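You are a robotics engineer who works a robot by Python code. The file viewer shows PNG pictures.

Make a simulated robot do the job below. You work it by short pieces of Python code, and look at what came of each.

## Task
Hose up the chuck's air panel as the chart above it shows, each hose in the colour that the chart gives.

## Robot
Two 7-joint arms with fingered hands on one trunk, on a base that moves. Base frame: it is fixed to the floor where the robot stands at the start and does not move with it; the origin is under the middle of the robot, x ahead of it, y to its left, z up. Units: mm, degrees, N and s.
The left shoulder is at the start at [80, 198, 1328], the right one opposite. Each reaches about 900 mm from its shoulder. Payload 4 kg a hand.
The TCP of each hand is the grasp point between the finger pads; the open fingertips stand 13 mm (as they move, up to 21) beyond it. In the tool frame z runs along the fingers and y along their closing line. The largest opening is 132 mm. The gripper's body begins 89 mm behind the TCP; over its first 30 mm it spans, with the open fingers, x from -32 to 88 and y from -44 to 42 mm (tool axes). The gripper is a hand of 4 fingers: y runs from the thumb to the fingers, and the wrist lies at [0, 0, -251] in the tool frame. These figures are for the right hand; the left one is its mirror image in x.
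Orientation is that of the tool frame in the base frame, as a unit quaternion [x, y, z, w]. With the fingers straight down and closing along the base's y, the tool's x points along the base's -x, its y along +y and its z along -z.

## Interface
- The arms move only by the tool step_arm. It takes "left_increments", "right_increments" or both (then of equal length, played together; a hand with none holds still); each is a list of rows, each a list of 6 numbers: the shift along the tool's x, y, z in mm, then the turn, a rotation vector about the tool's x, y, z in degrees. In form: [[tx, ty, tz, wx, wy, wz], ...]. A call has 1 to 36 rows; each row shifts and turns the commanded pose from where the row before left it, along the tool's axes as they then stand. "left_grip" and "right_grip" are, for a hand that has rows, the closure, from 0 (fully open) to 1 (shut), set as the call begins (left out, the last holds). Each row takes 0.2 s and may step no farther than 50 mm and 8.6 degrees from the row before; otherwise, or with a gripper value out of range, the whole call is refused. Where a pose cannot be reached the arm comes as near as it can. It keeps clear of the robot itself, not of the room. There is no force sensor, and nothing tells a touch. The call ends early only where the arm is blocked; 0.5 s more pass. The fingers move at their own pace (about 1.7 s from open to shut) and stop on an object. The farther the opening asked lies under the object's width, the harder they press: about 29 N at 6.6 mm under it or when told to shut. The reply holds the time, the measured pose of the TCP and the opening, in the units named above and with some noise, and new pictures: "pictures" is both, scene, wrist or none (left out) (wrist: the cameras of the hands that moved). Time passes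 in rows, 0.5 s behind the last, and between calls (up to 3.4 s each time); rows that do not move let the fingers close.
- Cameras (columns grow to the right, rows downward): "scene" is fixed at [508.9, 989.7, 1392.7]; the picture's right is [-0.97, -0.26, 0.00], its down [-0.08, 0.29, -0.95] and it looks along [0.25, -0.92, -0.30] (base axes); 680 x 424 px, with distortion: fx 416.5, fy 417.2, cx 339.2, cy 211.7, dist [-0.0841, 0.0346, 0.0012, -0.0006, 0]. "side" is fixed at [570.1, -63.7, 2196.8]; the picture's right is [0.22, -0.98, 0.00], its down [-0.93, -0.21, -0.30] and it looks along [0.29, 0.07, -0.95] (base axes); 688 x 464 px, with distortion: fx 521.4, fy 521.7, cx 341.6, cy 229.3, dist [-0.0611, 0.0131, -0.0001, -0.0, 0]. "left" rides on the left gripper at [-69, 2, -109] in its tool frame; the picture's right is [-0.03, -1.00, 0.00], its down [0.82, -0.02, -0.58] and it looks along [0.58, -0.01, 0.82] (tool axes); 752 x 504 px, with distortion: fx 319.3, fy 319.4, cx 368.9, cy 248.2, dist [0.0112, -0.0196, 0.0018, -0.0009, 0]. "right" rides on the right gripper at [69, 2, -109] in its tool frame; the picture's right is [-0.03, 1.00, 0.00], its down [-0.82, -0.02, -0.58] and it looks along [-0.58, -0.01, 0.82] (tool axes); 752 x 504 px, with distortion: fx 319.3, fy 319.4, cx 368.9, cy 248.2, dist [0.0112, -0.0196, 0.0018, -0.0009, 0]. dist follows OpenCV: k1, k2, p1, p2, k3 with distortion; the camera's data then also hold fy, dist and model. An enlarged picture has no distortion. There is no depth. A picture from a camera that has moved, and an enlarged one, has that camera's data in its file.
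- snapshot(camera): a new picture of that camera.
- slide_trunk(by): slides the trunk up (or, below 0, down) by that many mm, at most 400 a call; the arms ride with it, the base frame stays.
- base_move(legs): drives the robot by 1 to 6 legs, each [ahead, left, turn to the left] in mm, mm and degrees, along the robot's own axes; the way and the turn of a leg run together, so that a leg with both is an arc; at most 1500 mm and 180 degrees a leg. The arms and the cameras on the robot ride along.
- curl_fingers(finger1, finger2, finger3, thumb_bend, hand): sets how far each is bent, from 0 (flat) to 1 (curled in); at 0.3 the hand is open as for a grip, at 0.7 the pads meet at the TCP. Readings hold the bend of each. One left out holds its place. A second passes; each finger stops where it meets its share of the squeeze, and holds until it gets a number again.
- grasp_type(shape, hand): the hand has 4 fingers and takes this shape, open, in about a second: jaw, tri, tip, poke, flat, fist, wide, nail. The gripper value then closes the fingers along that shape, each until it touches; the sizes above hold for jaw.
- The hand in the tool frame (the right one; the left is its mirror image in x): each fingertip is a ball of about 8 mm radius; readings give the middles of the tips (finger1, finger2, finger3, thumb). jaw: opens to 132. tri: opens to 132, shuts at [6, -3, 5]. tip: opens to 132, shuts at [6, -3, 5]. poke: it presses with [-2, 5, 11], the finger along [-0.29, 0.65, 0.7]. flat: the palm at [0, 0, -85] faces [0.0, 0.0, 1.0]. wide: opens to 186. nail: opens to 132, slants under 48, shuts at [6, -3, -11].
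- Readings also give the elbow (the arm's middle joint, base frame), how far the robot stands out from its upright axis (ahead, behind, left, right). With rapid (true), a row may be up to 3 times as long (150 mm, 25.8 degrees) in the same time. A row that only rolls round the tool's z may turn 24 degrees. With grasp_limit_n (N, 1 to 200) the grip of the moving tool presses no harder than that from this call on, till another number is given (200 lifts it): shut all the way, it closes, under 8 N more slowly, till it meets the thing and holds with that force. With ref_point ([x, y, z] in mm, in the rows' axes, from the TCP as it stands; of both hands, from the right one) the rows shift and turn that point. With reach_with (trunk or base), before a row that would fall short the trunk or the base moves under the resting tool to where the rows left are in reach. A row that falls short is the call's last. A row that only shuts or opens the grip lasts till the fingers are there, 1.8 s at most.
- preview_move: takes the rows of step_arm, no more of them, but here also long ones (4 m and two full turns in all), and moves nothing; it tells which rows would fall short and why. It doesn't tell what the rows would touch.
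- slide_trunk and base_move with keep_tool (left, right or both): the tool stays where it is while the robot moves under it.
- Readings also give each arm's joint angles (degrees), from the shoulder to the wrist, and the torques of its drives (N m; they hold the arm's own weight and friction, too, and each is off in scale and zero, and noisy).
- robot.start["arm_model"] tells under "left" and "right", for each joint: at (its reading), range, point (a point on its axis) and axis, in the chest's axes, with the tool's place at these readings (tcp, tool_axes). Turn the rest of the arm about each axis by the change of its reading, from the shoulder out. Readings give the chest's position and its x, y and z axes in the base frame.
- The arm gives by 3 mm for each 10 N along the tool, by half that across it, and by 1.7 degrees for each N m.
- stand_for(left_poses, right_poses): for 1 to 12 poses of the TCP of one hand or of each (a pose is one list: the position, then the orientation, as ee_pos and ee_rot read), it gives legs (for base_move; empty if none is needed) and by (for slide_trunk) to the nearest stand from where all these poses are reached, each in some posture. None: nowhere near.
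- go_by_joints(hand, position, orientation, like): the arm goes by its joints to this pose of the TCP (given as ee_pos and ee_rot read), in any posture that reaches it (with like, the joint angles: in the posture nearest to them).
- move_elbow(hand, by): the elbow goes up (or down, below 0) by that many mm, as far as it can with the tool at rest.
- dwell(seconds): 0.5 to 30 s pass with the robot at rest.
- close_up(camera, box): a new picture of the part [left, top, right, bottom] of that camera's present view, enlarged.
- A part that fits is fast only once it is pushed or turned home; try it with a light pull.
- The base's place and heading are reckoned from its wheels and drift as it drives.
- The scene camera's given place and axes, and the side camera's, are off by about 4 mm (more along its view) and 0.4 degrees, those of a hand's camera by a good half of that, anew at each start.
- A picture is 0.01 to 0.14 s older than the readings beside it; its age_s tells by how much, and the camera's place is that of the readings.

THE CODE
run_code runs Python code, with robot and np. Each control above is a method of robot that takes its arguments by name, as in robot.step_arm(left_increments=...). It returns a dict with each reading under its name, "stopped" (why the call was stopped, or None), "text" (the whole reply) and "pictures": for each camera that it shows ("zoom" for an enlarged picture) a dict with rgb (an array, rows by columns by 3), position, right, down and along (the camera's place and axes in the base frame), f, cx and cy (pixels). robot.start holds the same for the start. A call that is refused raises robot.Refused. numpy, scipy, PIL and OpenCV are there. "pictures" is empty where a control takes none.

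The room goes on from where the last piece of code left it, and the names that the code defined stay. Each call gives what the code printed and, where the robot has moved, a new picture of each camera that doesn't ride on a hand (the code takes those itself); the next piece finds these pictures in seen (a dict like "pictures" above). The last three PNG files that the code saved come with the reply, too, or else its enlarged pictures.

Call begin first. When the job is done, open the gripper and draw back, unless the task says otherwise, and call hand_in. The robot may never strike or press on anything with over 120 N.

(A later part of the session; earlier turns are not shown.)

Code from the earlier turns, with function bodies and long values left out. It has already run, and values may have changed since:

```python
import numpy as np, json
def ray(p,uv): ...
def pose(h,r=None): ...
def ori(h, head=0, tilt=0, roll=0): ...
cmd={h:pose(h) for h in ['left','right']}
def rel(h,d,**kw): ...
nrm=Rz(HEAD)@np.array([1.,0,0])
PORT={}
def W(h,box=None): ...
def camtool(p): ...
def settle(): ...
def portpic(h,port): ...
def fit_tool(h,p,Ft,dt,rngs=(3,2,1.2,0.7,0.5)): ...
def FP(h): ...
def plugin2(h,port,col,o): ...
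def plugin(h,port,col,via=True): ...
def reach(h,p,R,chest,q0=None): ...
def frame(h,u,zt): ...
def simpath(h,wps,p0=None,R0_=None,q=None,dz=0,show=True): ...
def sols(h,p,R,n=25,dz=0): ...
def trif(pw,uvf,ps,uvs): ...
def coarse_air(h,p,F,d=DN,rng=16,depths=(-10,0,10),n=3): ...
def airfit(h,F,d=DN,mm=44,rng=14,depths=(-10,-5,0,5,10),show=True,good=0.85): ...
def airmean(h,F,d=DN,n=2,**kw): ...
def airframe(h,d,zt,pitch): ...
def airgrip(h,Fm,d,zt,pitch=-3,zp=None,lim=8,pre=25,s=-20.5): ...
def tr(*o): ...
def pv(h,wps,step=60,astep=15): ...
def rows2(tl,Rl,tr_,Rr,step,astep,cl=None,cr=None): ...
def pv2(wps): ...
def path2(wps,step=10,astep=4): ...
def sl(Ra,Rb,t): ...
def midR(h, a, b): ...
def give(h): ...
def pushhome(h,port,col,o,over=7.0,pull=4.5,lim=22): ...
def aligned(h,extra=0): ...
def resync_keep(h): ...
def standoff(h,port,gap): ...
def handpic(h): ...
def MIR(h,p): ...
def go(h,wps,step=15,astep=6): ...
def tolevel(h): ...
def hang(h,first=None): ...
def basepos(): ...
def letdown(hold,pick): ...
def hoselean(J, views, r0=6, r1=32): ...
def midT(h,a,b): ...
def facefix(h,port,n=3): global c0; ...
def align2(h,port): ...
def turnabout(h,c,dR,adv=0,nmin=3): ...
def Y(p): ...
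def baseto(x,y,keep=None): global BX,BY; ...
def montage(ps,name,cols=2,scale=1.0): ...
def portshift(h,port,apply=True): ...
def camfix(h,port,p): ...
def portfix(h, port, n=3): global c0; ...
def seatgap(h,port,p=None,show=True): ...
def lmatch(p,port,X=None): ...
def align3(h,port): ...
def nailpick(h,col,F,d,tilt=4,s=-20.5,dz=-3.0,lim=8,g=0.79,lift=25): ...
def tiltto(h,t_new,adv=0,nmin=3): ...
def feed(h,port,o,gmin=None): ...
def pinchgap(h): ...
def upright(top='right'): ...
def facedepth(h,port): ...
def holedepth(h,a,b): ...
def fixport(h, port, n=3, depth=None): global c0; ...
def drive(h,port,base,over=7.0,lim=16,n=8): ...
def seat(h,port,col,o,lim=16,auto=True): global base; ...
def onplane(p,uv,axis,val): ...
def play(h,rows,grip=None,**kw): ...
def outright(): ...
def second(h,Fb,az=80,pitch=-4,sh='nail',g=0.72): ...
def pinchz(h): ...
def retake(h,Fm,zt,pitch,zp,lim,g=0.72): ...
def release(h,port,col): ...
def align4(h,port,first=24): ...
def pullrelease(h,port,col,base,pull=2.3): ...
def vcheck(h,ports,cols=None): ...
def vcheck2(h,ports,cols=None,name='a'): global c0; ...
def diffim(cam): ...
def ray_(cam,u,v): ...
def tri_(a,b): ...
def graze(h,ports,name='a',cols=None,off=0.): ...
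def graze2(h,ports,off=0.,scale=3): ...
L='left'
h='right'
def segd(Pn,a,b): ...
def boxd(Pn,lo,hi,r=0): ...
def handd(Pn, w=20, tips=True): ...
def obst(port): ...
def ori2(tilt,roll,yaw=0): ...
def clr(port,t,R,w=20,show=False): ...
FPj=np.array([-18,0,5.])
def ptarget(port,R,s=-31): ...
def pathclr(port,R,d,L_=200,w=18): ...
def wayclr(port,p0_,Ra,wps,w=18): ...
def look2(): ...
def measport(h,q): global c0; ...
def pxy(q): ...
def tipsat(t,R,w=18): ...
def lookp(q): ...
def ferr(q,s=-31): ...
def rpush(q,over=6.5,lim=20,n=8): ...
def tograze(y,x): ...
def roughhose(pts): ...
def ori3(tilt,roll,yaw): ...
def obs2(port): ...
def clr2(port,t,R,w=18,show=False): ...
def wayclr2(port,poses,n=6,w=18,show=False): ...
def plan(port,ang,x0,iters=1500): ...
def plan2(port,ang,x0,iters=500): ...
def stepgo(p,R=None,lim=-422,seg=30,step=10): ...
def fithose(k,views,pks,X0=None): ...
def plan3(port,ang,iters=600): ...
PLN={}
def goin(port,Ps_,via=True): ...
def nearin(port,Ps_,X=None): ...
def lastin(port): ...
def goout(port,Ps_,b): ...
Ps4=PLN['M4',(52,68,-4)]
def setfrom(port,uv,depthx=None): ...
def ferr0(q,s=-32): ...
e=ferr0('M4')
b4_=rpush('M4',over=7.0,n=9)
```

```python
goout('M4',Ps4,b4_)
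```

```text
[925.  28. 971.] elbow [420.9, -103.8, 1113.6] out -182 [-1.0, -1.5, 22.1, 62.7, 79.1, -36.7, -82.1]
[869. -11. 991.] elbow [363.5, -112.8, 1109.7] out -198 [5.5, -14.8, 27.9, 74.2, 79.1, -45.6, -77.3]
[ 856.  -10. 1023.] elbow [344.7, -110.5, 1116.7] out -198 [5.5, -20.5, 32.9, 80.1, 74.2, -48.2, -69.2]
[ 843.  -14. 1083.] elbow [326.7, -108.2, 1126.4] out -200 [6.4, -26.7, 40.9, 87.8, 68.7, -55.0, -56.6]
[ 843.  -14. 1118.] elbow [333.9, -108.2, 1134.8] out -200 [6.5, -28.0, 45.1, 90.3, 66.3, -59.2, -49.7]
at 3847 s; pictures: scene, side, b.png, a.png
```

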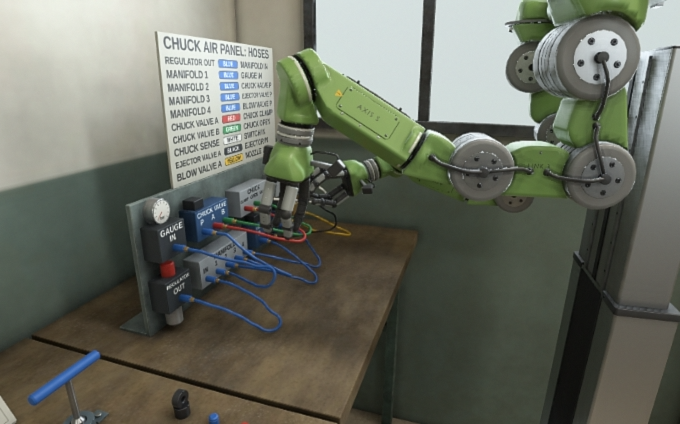

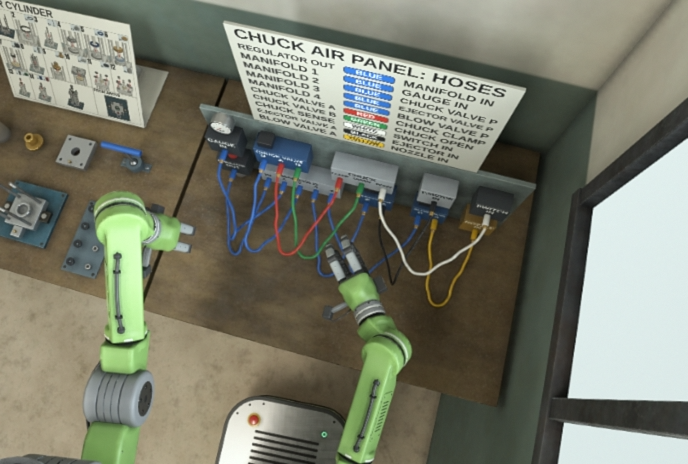

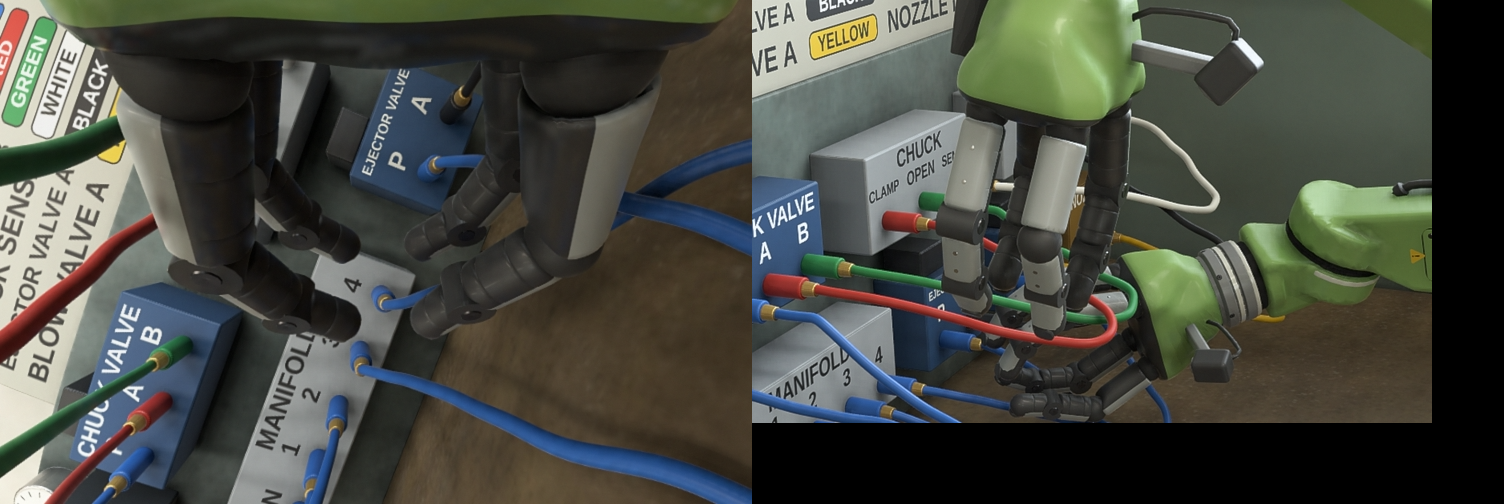

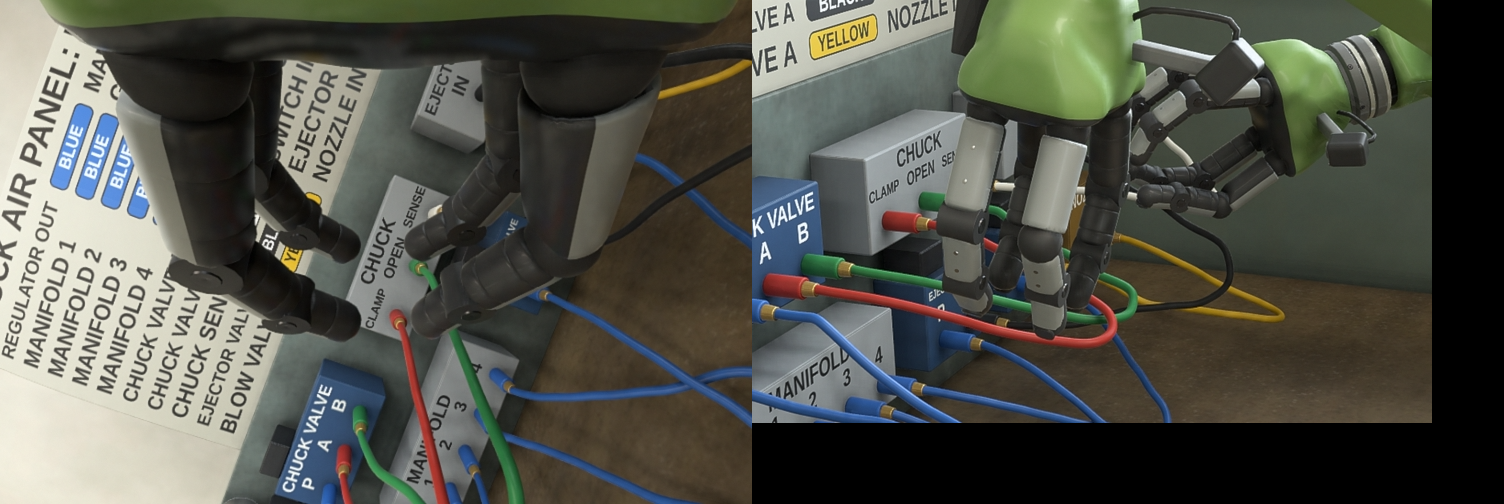

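```python
Ps3=PLN['M3',(56,75,-8)]
goin('M3',Ps3,via=False); X4=measport(h,'M4'); X3=measport(h,'M3'); lookp('M3')
```

```text
way [(48.2, 'green', 'fing'), (20.4, 'green', 'fing'), (8.2, 'green', 'fing'), (8.0, 'green', 'fing'), (8.4, 'green', 'fing'), (2.8, 'b3', 'fing'), (-0.4, 'b3', 'fing')]
[ 826.    7. 1120.] elbow [308.5, -107.0, 1135.0] out -182 [0.3, -34.3, 46.4, 94.0, 57.2, -48.9, -39.7]
[ 826.    7. 1085.] elbow [302.1, -108.0, 1129.1] out -182 [0.6, -32.4, 41.4, 91.6, 61.0, -44.8, -47.3]
[ 815.    9. 1008.] elbow [295.8, -108.9, 1116.0] out -182 [0.1, -27.5, 29.4, 87.0, 72.4, -36.6, -66.1]
[859.  39. 972.] elbow [345.9, -108.7, 1104.5] out -182 [-5.1, -15.0, 22.5, 76.2, 75.6, -28.4, -74.1]
[909.  64. 967.] elbow [400.7, -99.1, 1111.3] out -182 [-8.3, -3.0, 18.4, 66.4, 76.4, -24.3, -76.7]
err [ 1.66 -0.64 -0.13]
M4 [1018.9    44.28  954.45] vs [1018.9    44.28  954.45] [0.29, 0.29]
M3 [1021.09   88.06  955.85] vs [1021.09   88.06  955.85] [0.32, 0.32]
finger point - ferrule [-68.3  -38.76  11.96]
at 3856 s; pictures: scene, side, a.png
```

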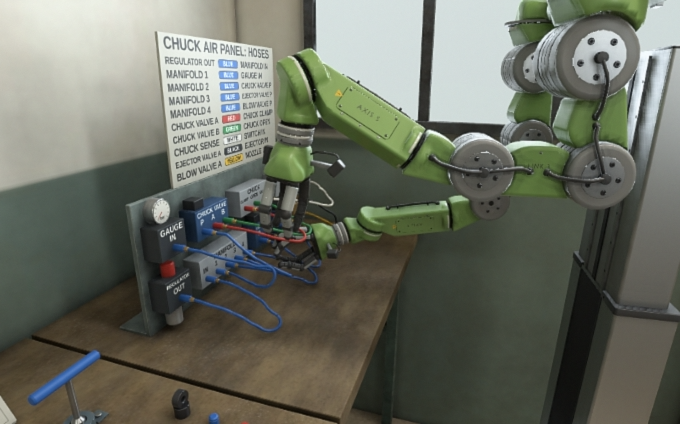

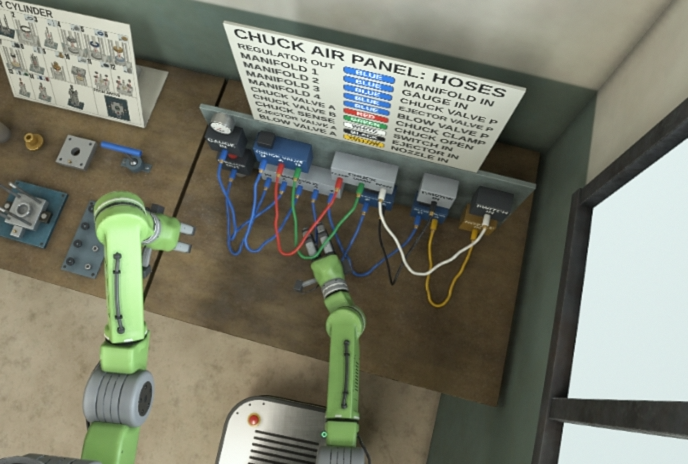

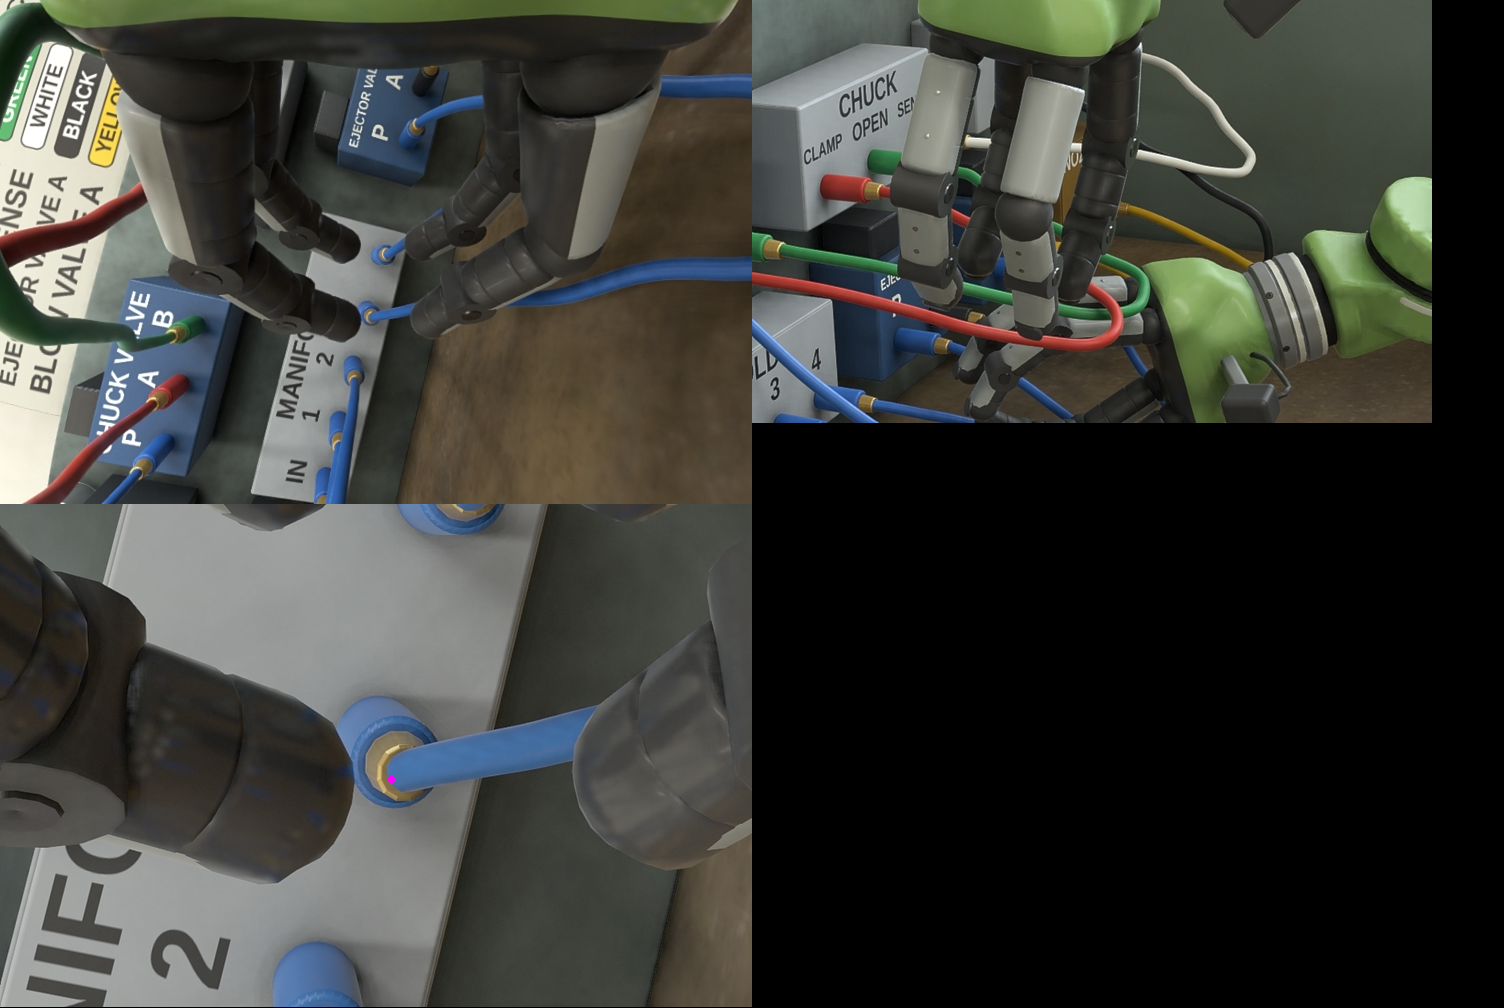

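```python
setfrom('M3',(403,268),1021.)
nearin('M3',Ps3,PORT['M3'].copy())
```

```text
[1020.94   86.8   954.31]
[0.   0.38 0.61]
M3 [1020.94   86.8   954.31] vs [1020.94   86.8   954.31] [0.33, 0.33]
(array([ 5.78,  5.51, -3.62]), np.float32(0.32556736))
finger point - ferrule [-6.77 -5.46  3.62]
at 3860 s; pictures: scene, side, a.png
```

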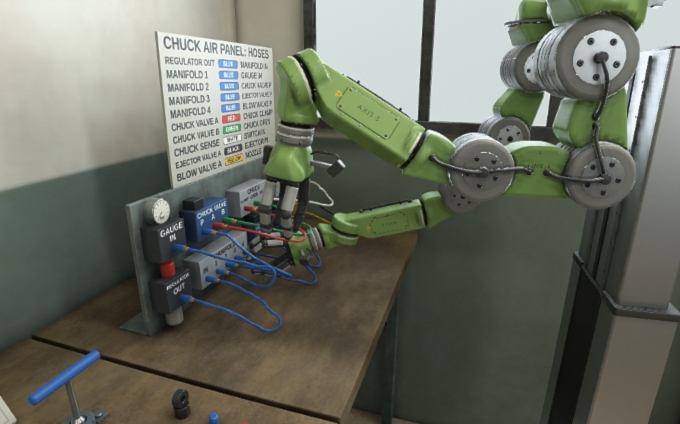

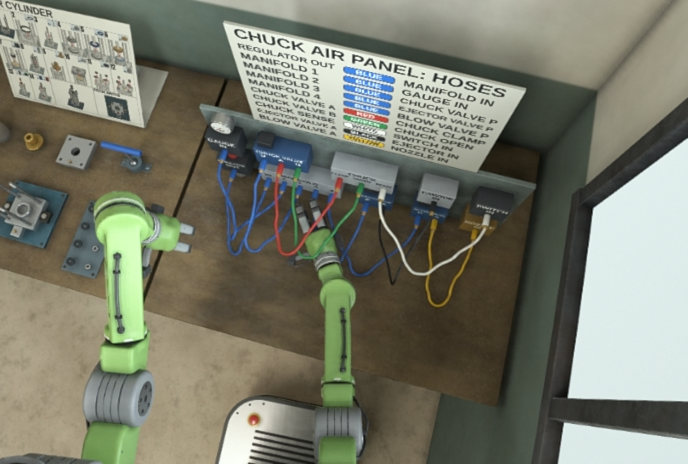

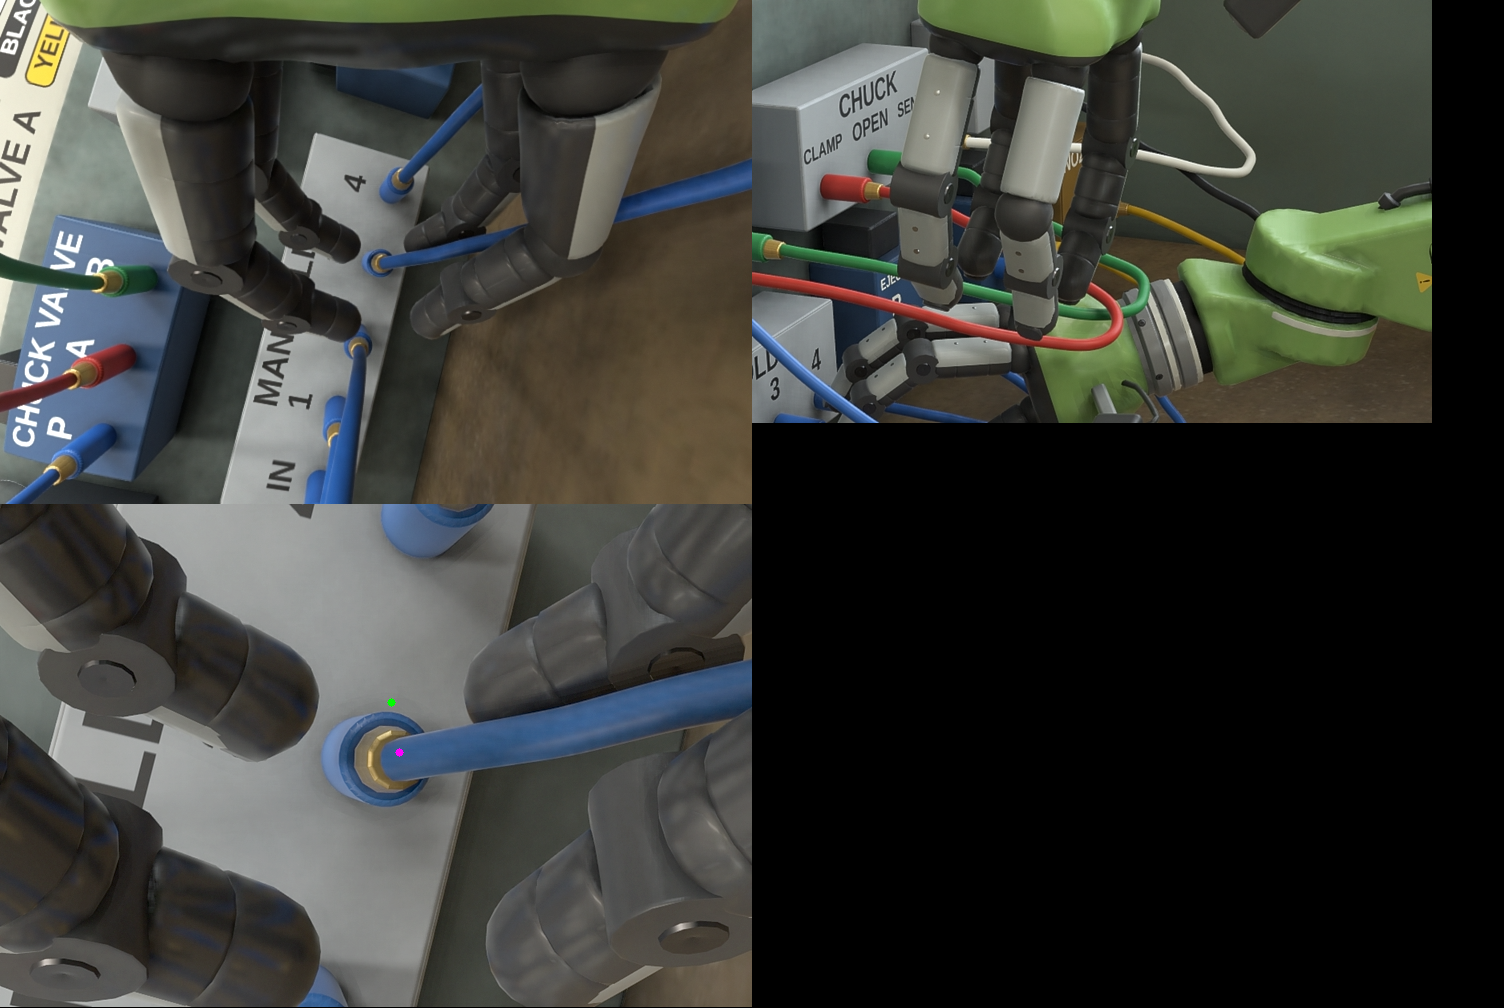

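```python
measport(h,'M4')
setfrom('M3',(395,256),1021.)
e=ferr0('M3'); print(e); rel(h,e,step=3); settle(); print(ferr0('M3')); lookp('M3')
```

```text
M4 [1021.73   45.15  955.21] vs [1018.9    44.28  954.45] [0.96, 0.96]
[1021.06   88.07  954.46]
[ 5.9   6.78 -3.46]
[-0.19  0.6   2.51]
finger point - ferrule [-0.81 -0.55 -2.51]
at 3862 s; pictures: scene, side, a.png
```

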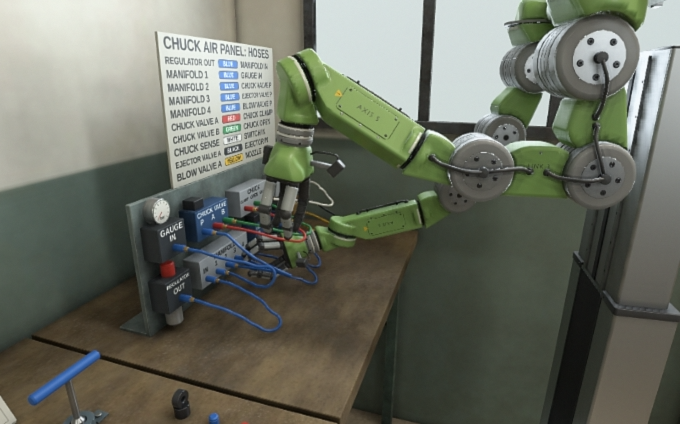

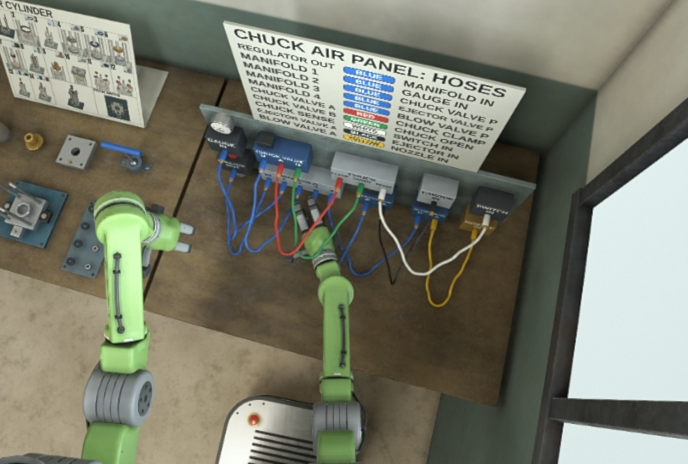

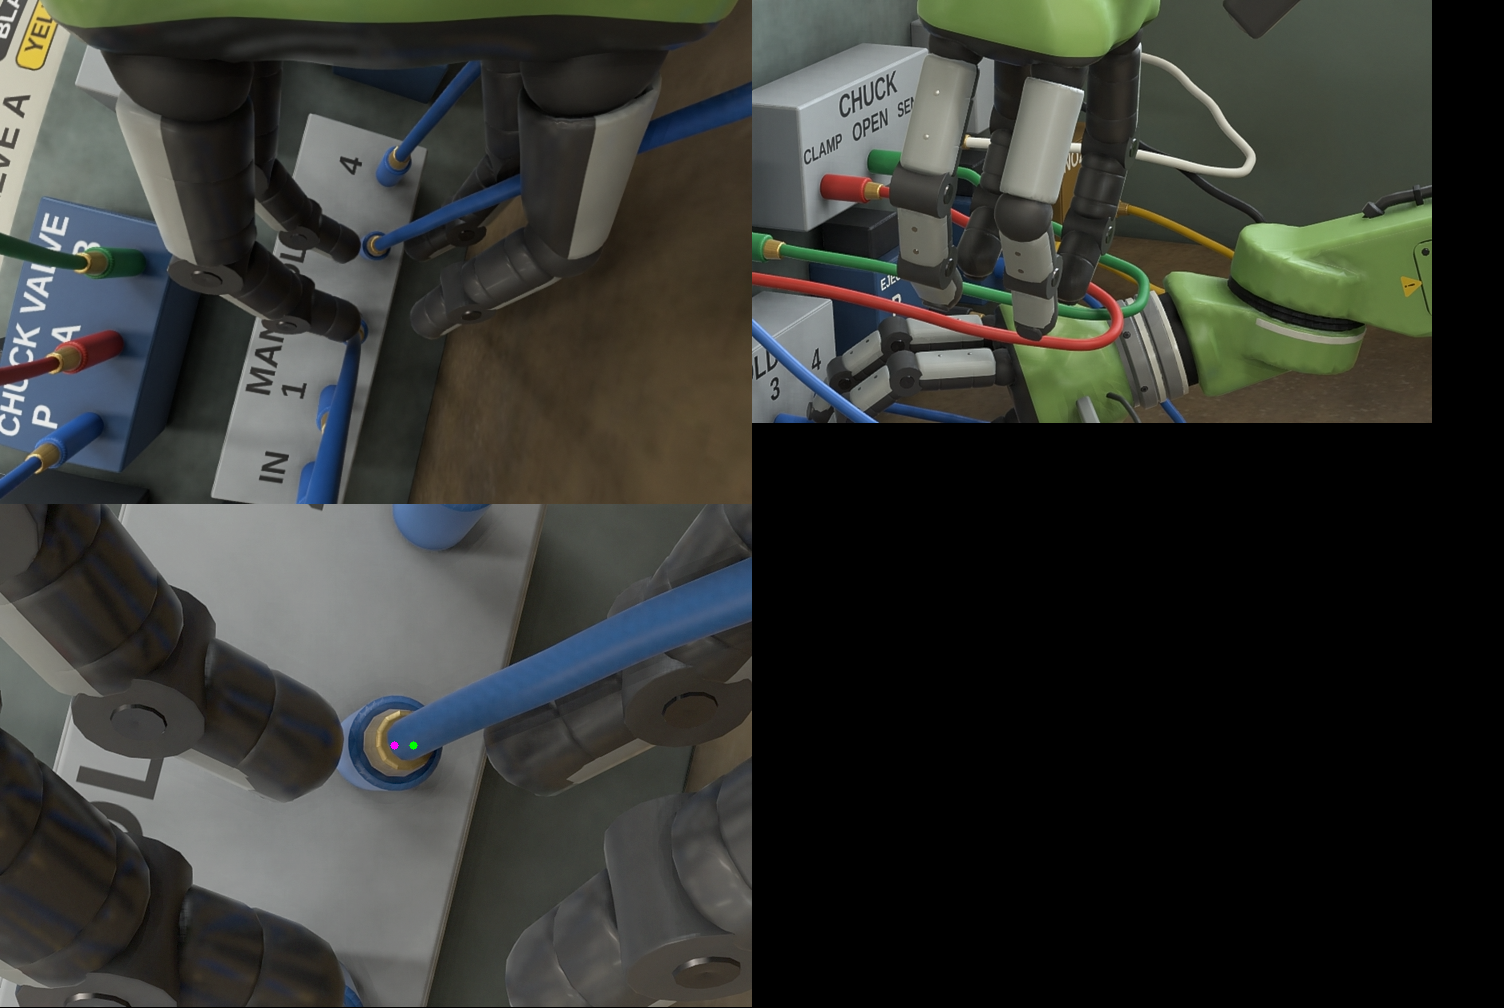

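```python
rel(h,np.array([0,-0.4,1.4])+0.8*nrm,step=2); settle()
b3_=rpush('M3',over=7.0,n=9)
```

```text
width 0.0 e [ 0.36 -0.81  0.12] [0.65, 13.88, 10.17, 7.1, 0.34, -0.04, 0.02]
0 adv -0.4 give [ 1.8 -1.4  1.5] 0.0 [0.77, 14.84, 11.57, 7.67, 0.26, 0.21, 0.08] None
1 adv -0.3 give [ 3.2 -1.4  1.5] 0.0 [1.65, 16.16, 11.26, 7.41, 0.38, 0.39, 0.02] None
2 adv 0.1 give [ 4.3 -1.6  1.6] 0.0 [2.21, 17.13, 11.7, 7.49, 0.4, 0.72, 0.03] None
3 adv -0.5 give [ 6.5 -1.   1.4] 0.0 [3.46, 18.01, 12.07, 7.7, 0.41, 1.06, 0.05] None
4 adv -0.2 give [ 7.7 -1.1  1.2] 0.0 [3.77, 19.63, 13.29, 8.25, 0.43, 1.45, 0.07] None
finger point - ferrule [ 1.26 -1.46  0.64]
at 3868 s; pictures: scene, side, a.png
```

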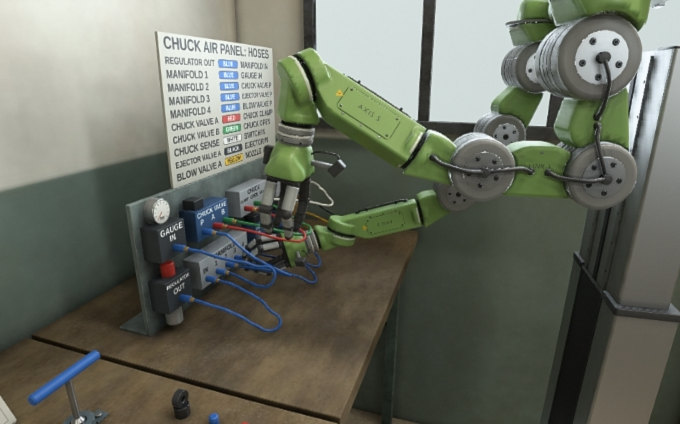

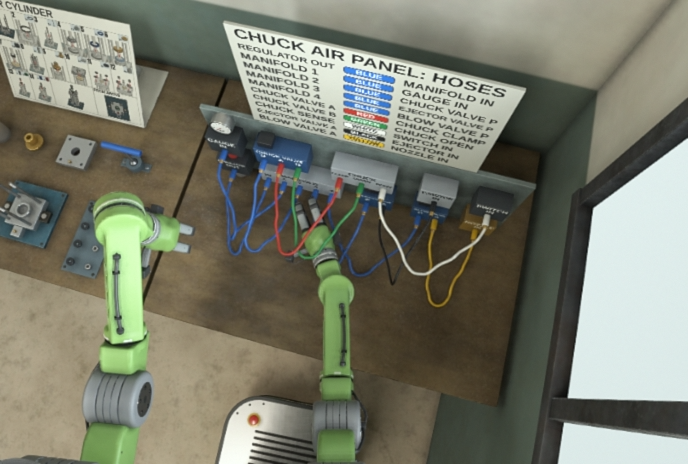

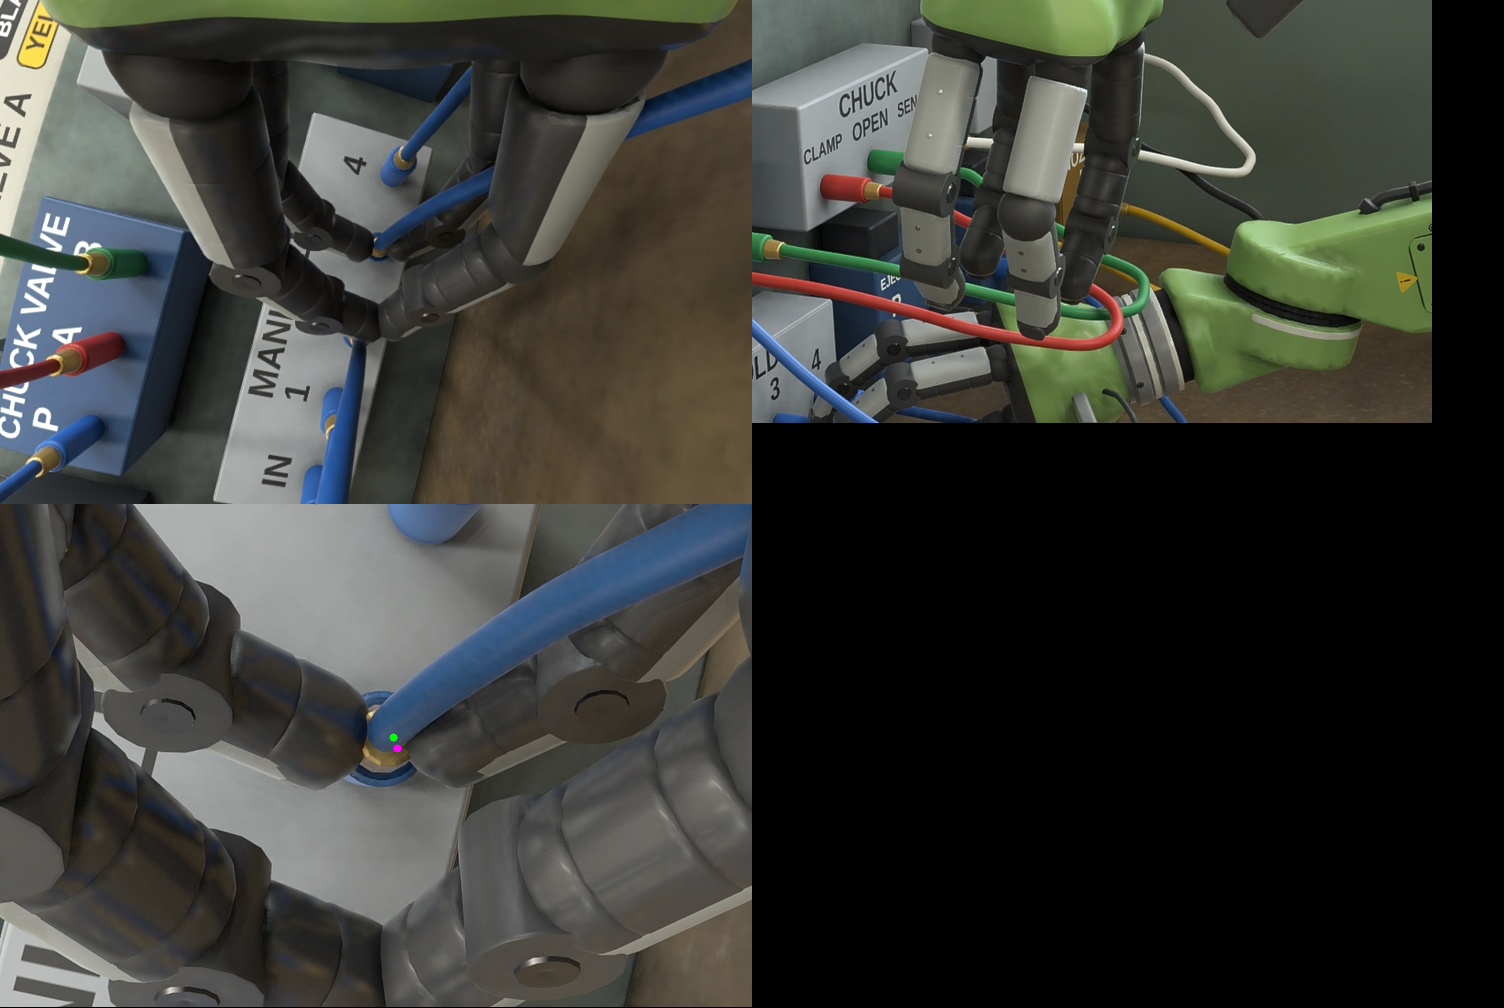

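```python
x0=pose(h)[0].copy(); r=rel(h,1.5*nrm,step=1.5,nmin=3); print('adv %.1f'%((pose(h)[0]-x0)@nrm),np.round(cmd[h][0]-pose(h)[0]-b3_,1),r['right_joint torques'])
goout('M3',Ps3,b3_)
```

```text
adv 0.2 [ 9.  -1.2  1.6] [4.05, 18.9, 13.27, 8.5, 0.32, 1.54, 0.14]
[909.  64. 967.] elbow [396.9, -98.5, 1108.1] out -182 [-8.2, -2.3, 16.6, 67.5, 76.4, -24.4, -76.7]
[859.  39. 972.] elbow [344.5, -108.3, 1100.3] out -182 [-5.2, -13.5, 20.0, 77.4, 74.9, -28.5, -73.2]
[ 815.    9. 1008.] elbow [295.6, -105.0, 1111.9] out -182 [0.2, -26.2, 27.3, 87.5, 72.8, -36.5, -66.7]
[ 826.    7. 1085.] elbow [304.1, -108.0, 1126.1] out -182 [0.7, -30.5, 38.5, 92.7, 61.2, -44.9, -47.4]
[ 826.    7. 1120.] elbow [308.0, -107.5, 1134.5] out -182 [0.6, -32.4, 43.1, 95.3, 57.5, -49.1, -39.9]
at 3885 s; pictures: scene, side, b.png, a.png
```

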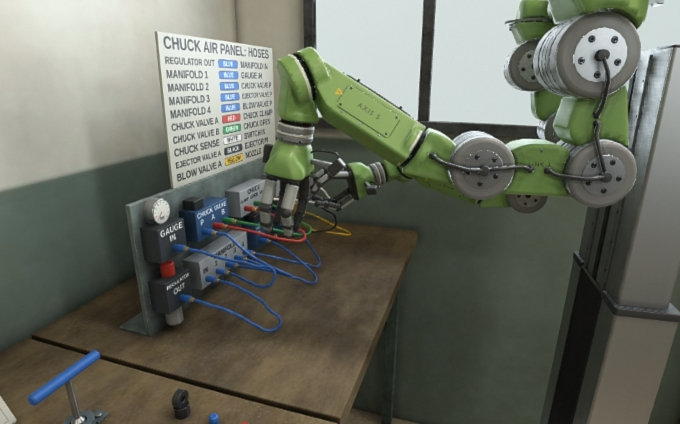

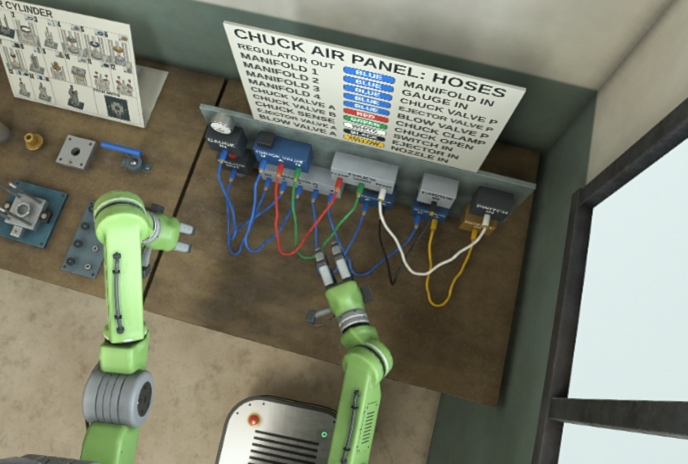

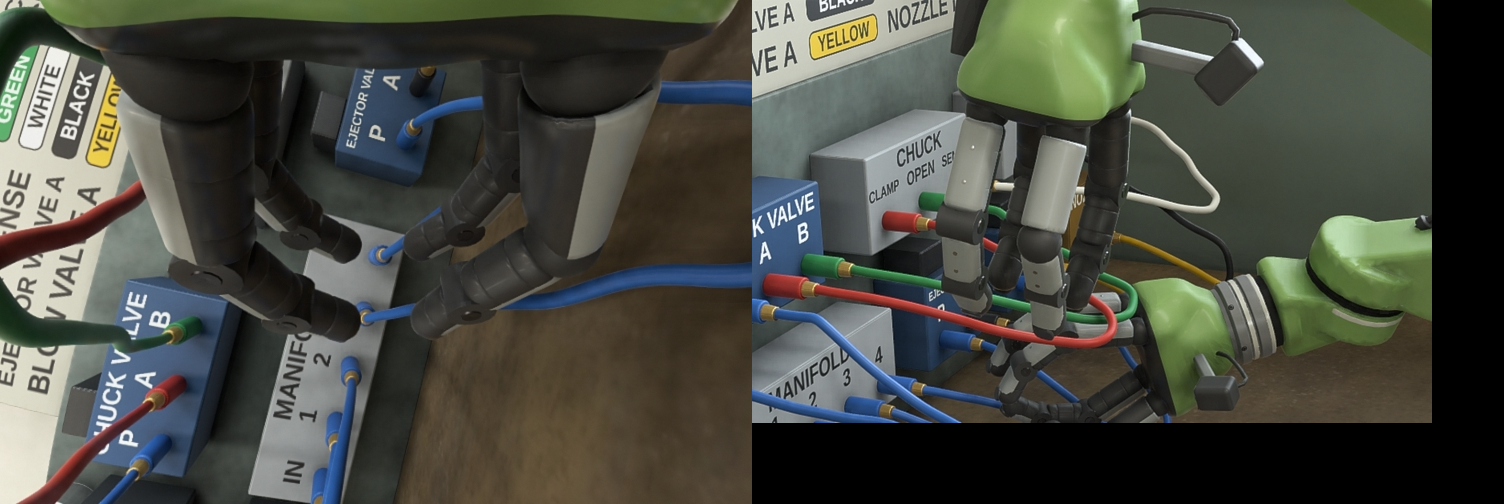

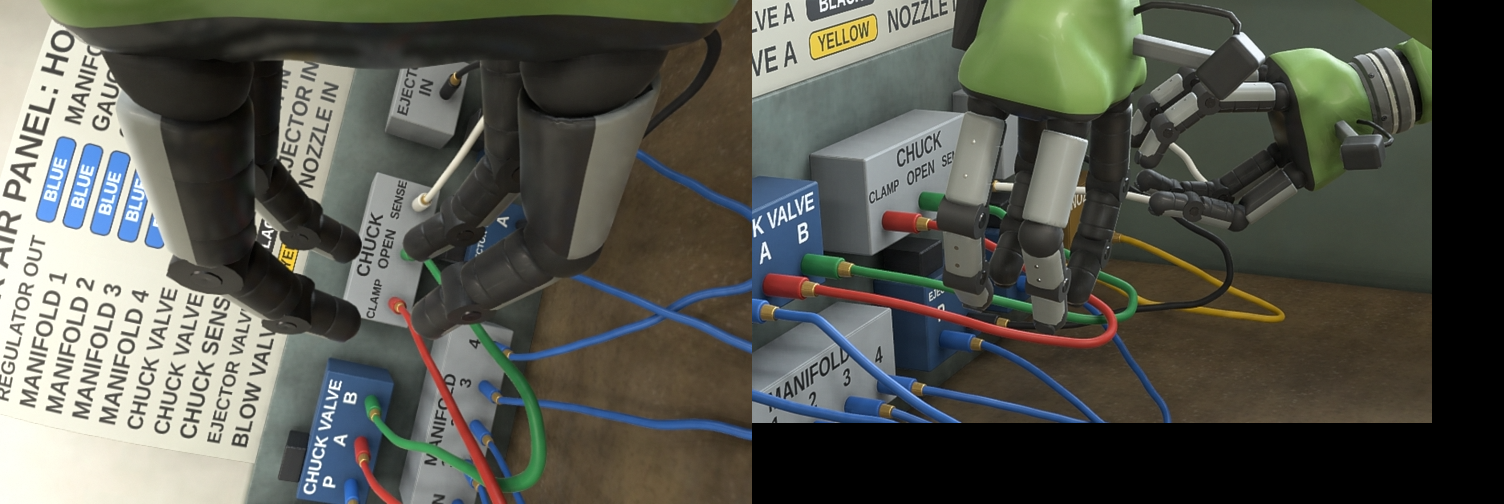

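```python
stepgo([820,-80,1150],ori3(30,25,0),seg=200); stepgo([810,-120,1160],ori(h,0,8),seg=200)
baseto(321,90)
for q,X in (('EVP',[1012.5,-45.5,955.85]),('M4',[1019.5,46,955.85]),('M3',[1021.5,88,955.85])): PORT[q]=np.array(X,float)
tograze(-75,980)
GI=graze2(h,['SENSE','EVA'],off=0)
go(h,[(np.array([985,-30,1172.]),None)]); settle(); GI+=graze2(h,['OPEN'],off=-1)
go(h,[(np.array([985,-10,1172.]),None)]); settle(); GI+=graze2(h,['EVP'],off=0)
go(h,[(np.array([990,25,1172.]),None)]); settle(); GI+=graze2(h,['CLAMP','M4','M3'],off=0)
go(h,[(np.array([990,65,1172.]),None)]); settle(); GI+=graze2(h,['M2'],off=0)
montage(GI,'a',cols=4)
```

```text
[ 820.  -80. 1150.] elbow [428.7, -124.9, 1186.9] out -226 [9.3, -17.3, 64.8, 80.7, 65.7, -119.7, -38.8]
[ 810. -120. 1160.] elbow [494.6, -114.0, 1280.3] out -182 [1.7, -2.5, 84.2, 40.5, 63.8, -152.0, -27.6]
base [318.   86.9  -0. ] None
at 3905 s; pictures: scene, side, a.png
```

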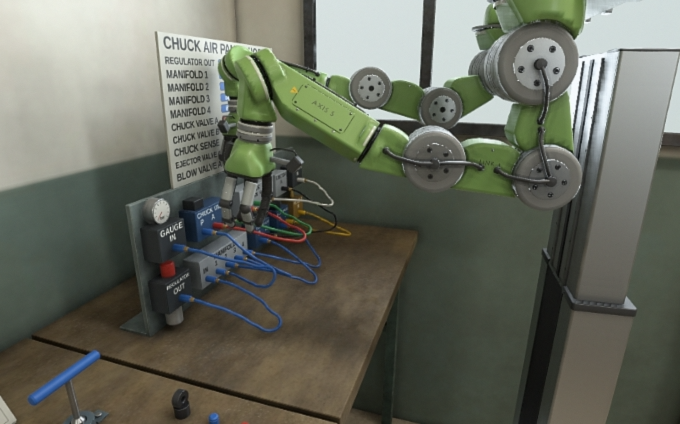

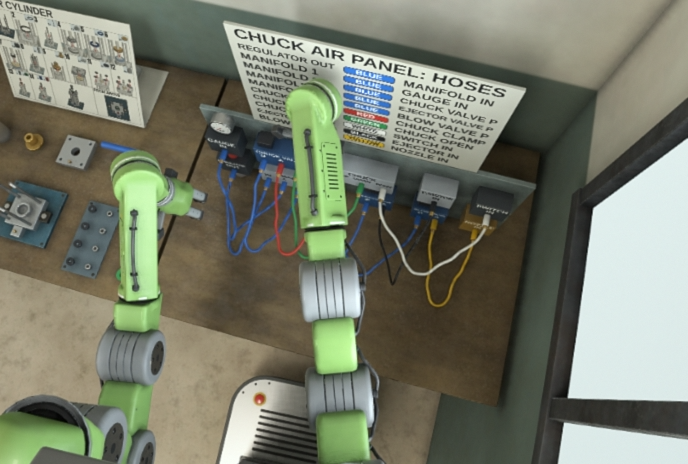

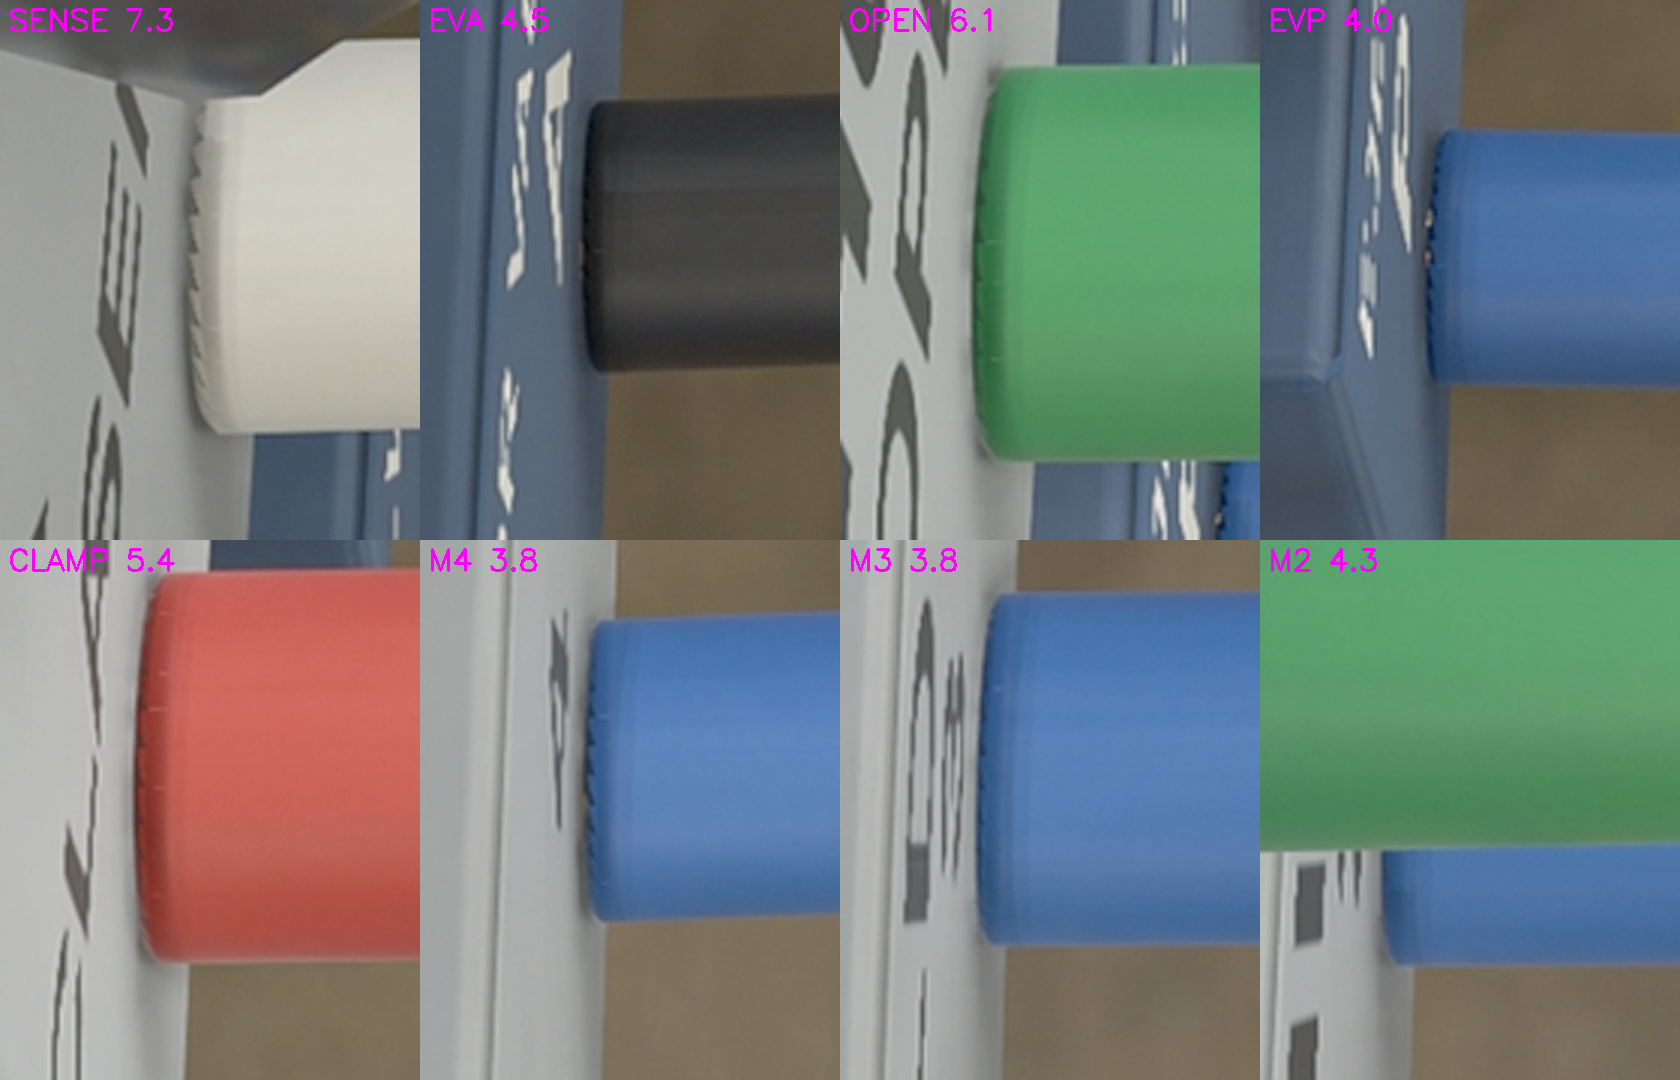

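```python
go(h,[(np.array([975,-200,1172.]),None)]); settle(); GI=graze2(h,['BVP','EJ'],off=-4)
go(h,[(np.array([915,-150,1172.]),None),(np.array([900,-150,1172.]),ori(h,-46,0)),(np.array([870,-170,1160.]),ori(h,0,8))]); settle()
go(L,[(np.array([880,300,1180.]),ori(L,0,0)),(np.array([880,280,1180.]),ori(L,-46,0)),(np.array([900,250,1180.]),ori(L,-92.8,0)),(np.array([1000,160,1178.]),None)]); settle()
GI+=graze2(L,['CVP','CVA','M1'],off=2)
go(L,[(np.array([1000,125,1178.]),None)]); settle(); GI+=graze2(L,['CVB','M2'],off=2)
go(L,[(np.array([1000,190,1178.]),None)]); settle(); GI+=graze2(L,['MIN'],off=2)
go(L,[(np.array([900,250,1180.]),None),(np.array([880,280,1180.]),ori(L,-46,0)),(np.array([880,300,1180.]),ori(L,0,0)),(np.array([860,330,1155.]),ori(L,0,10))]); settle()
montage(GI,'a',cols=4)
```

```text
at 3933 s; pictures: scene, side, a.png
```

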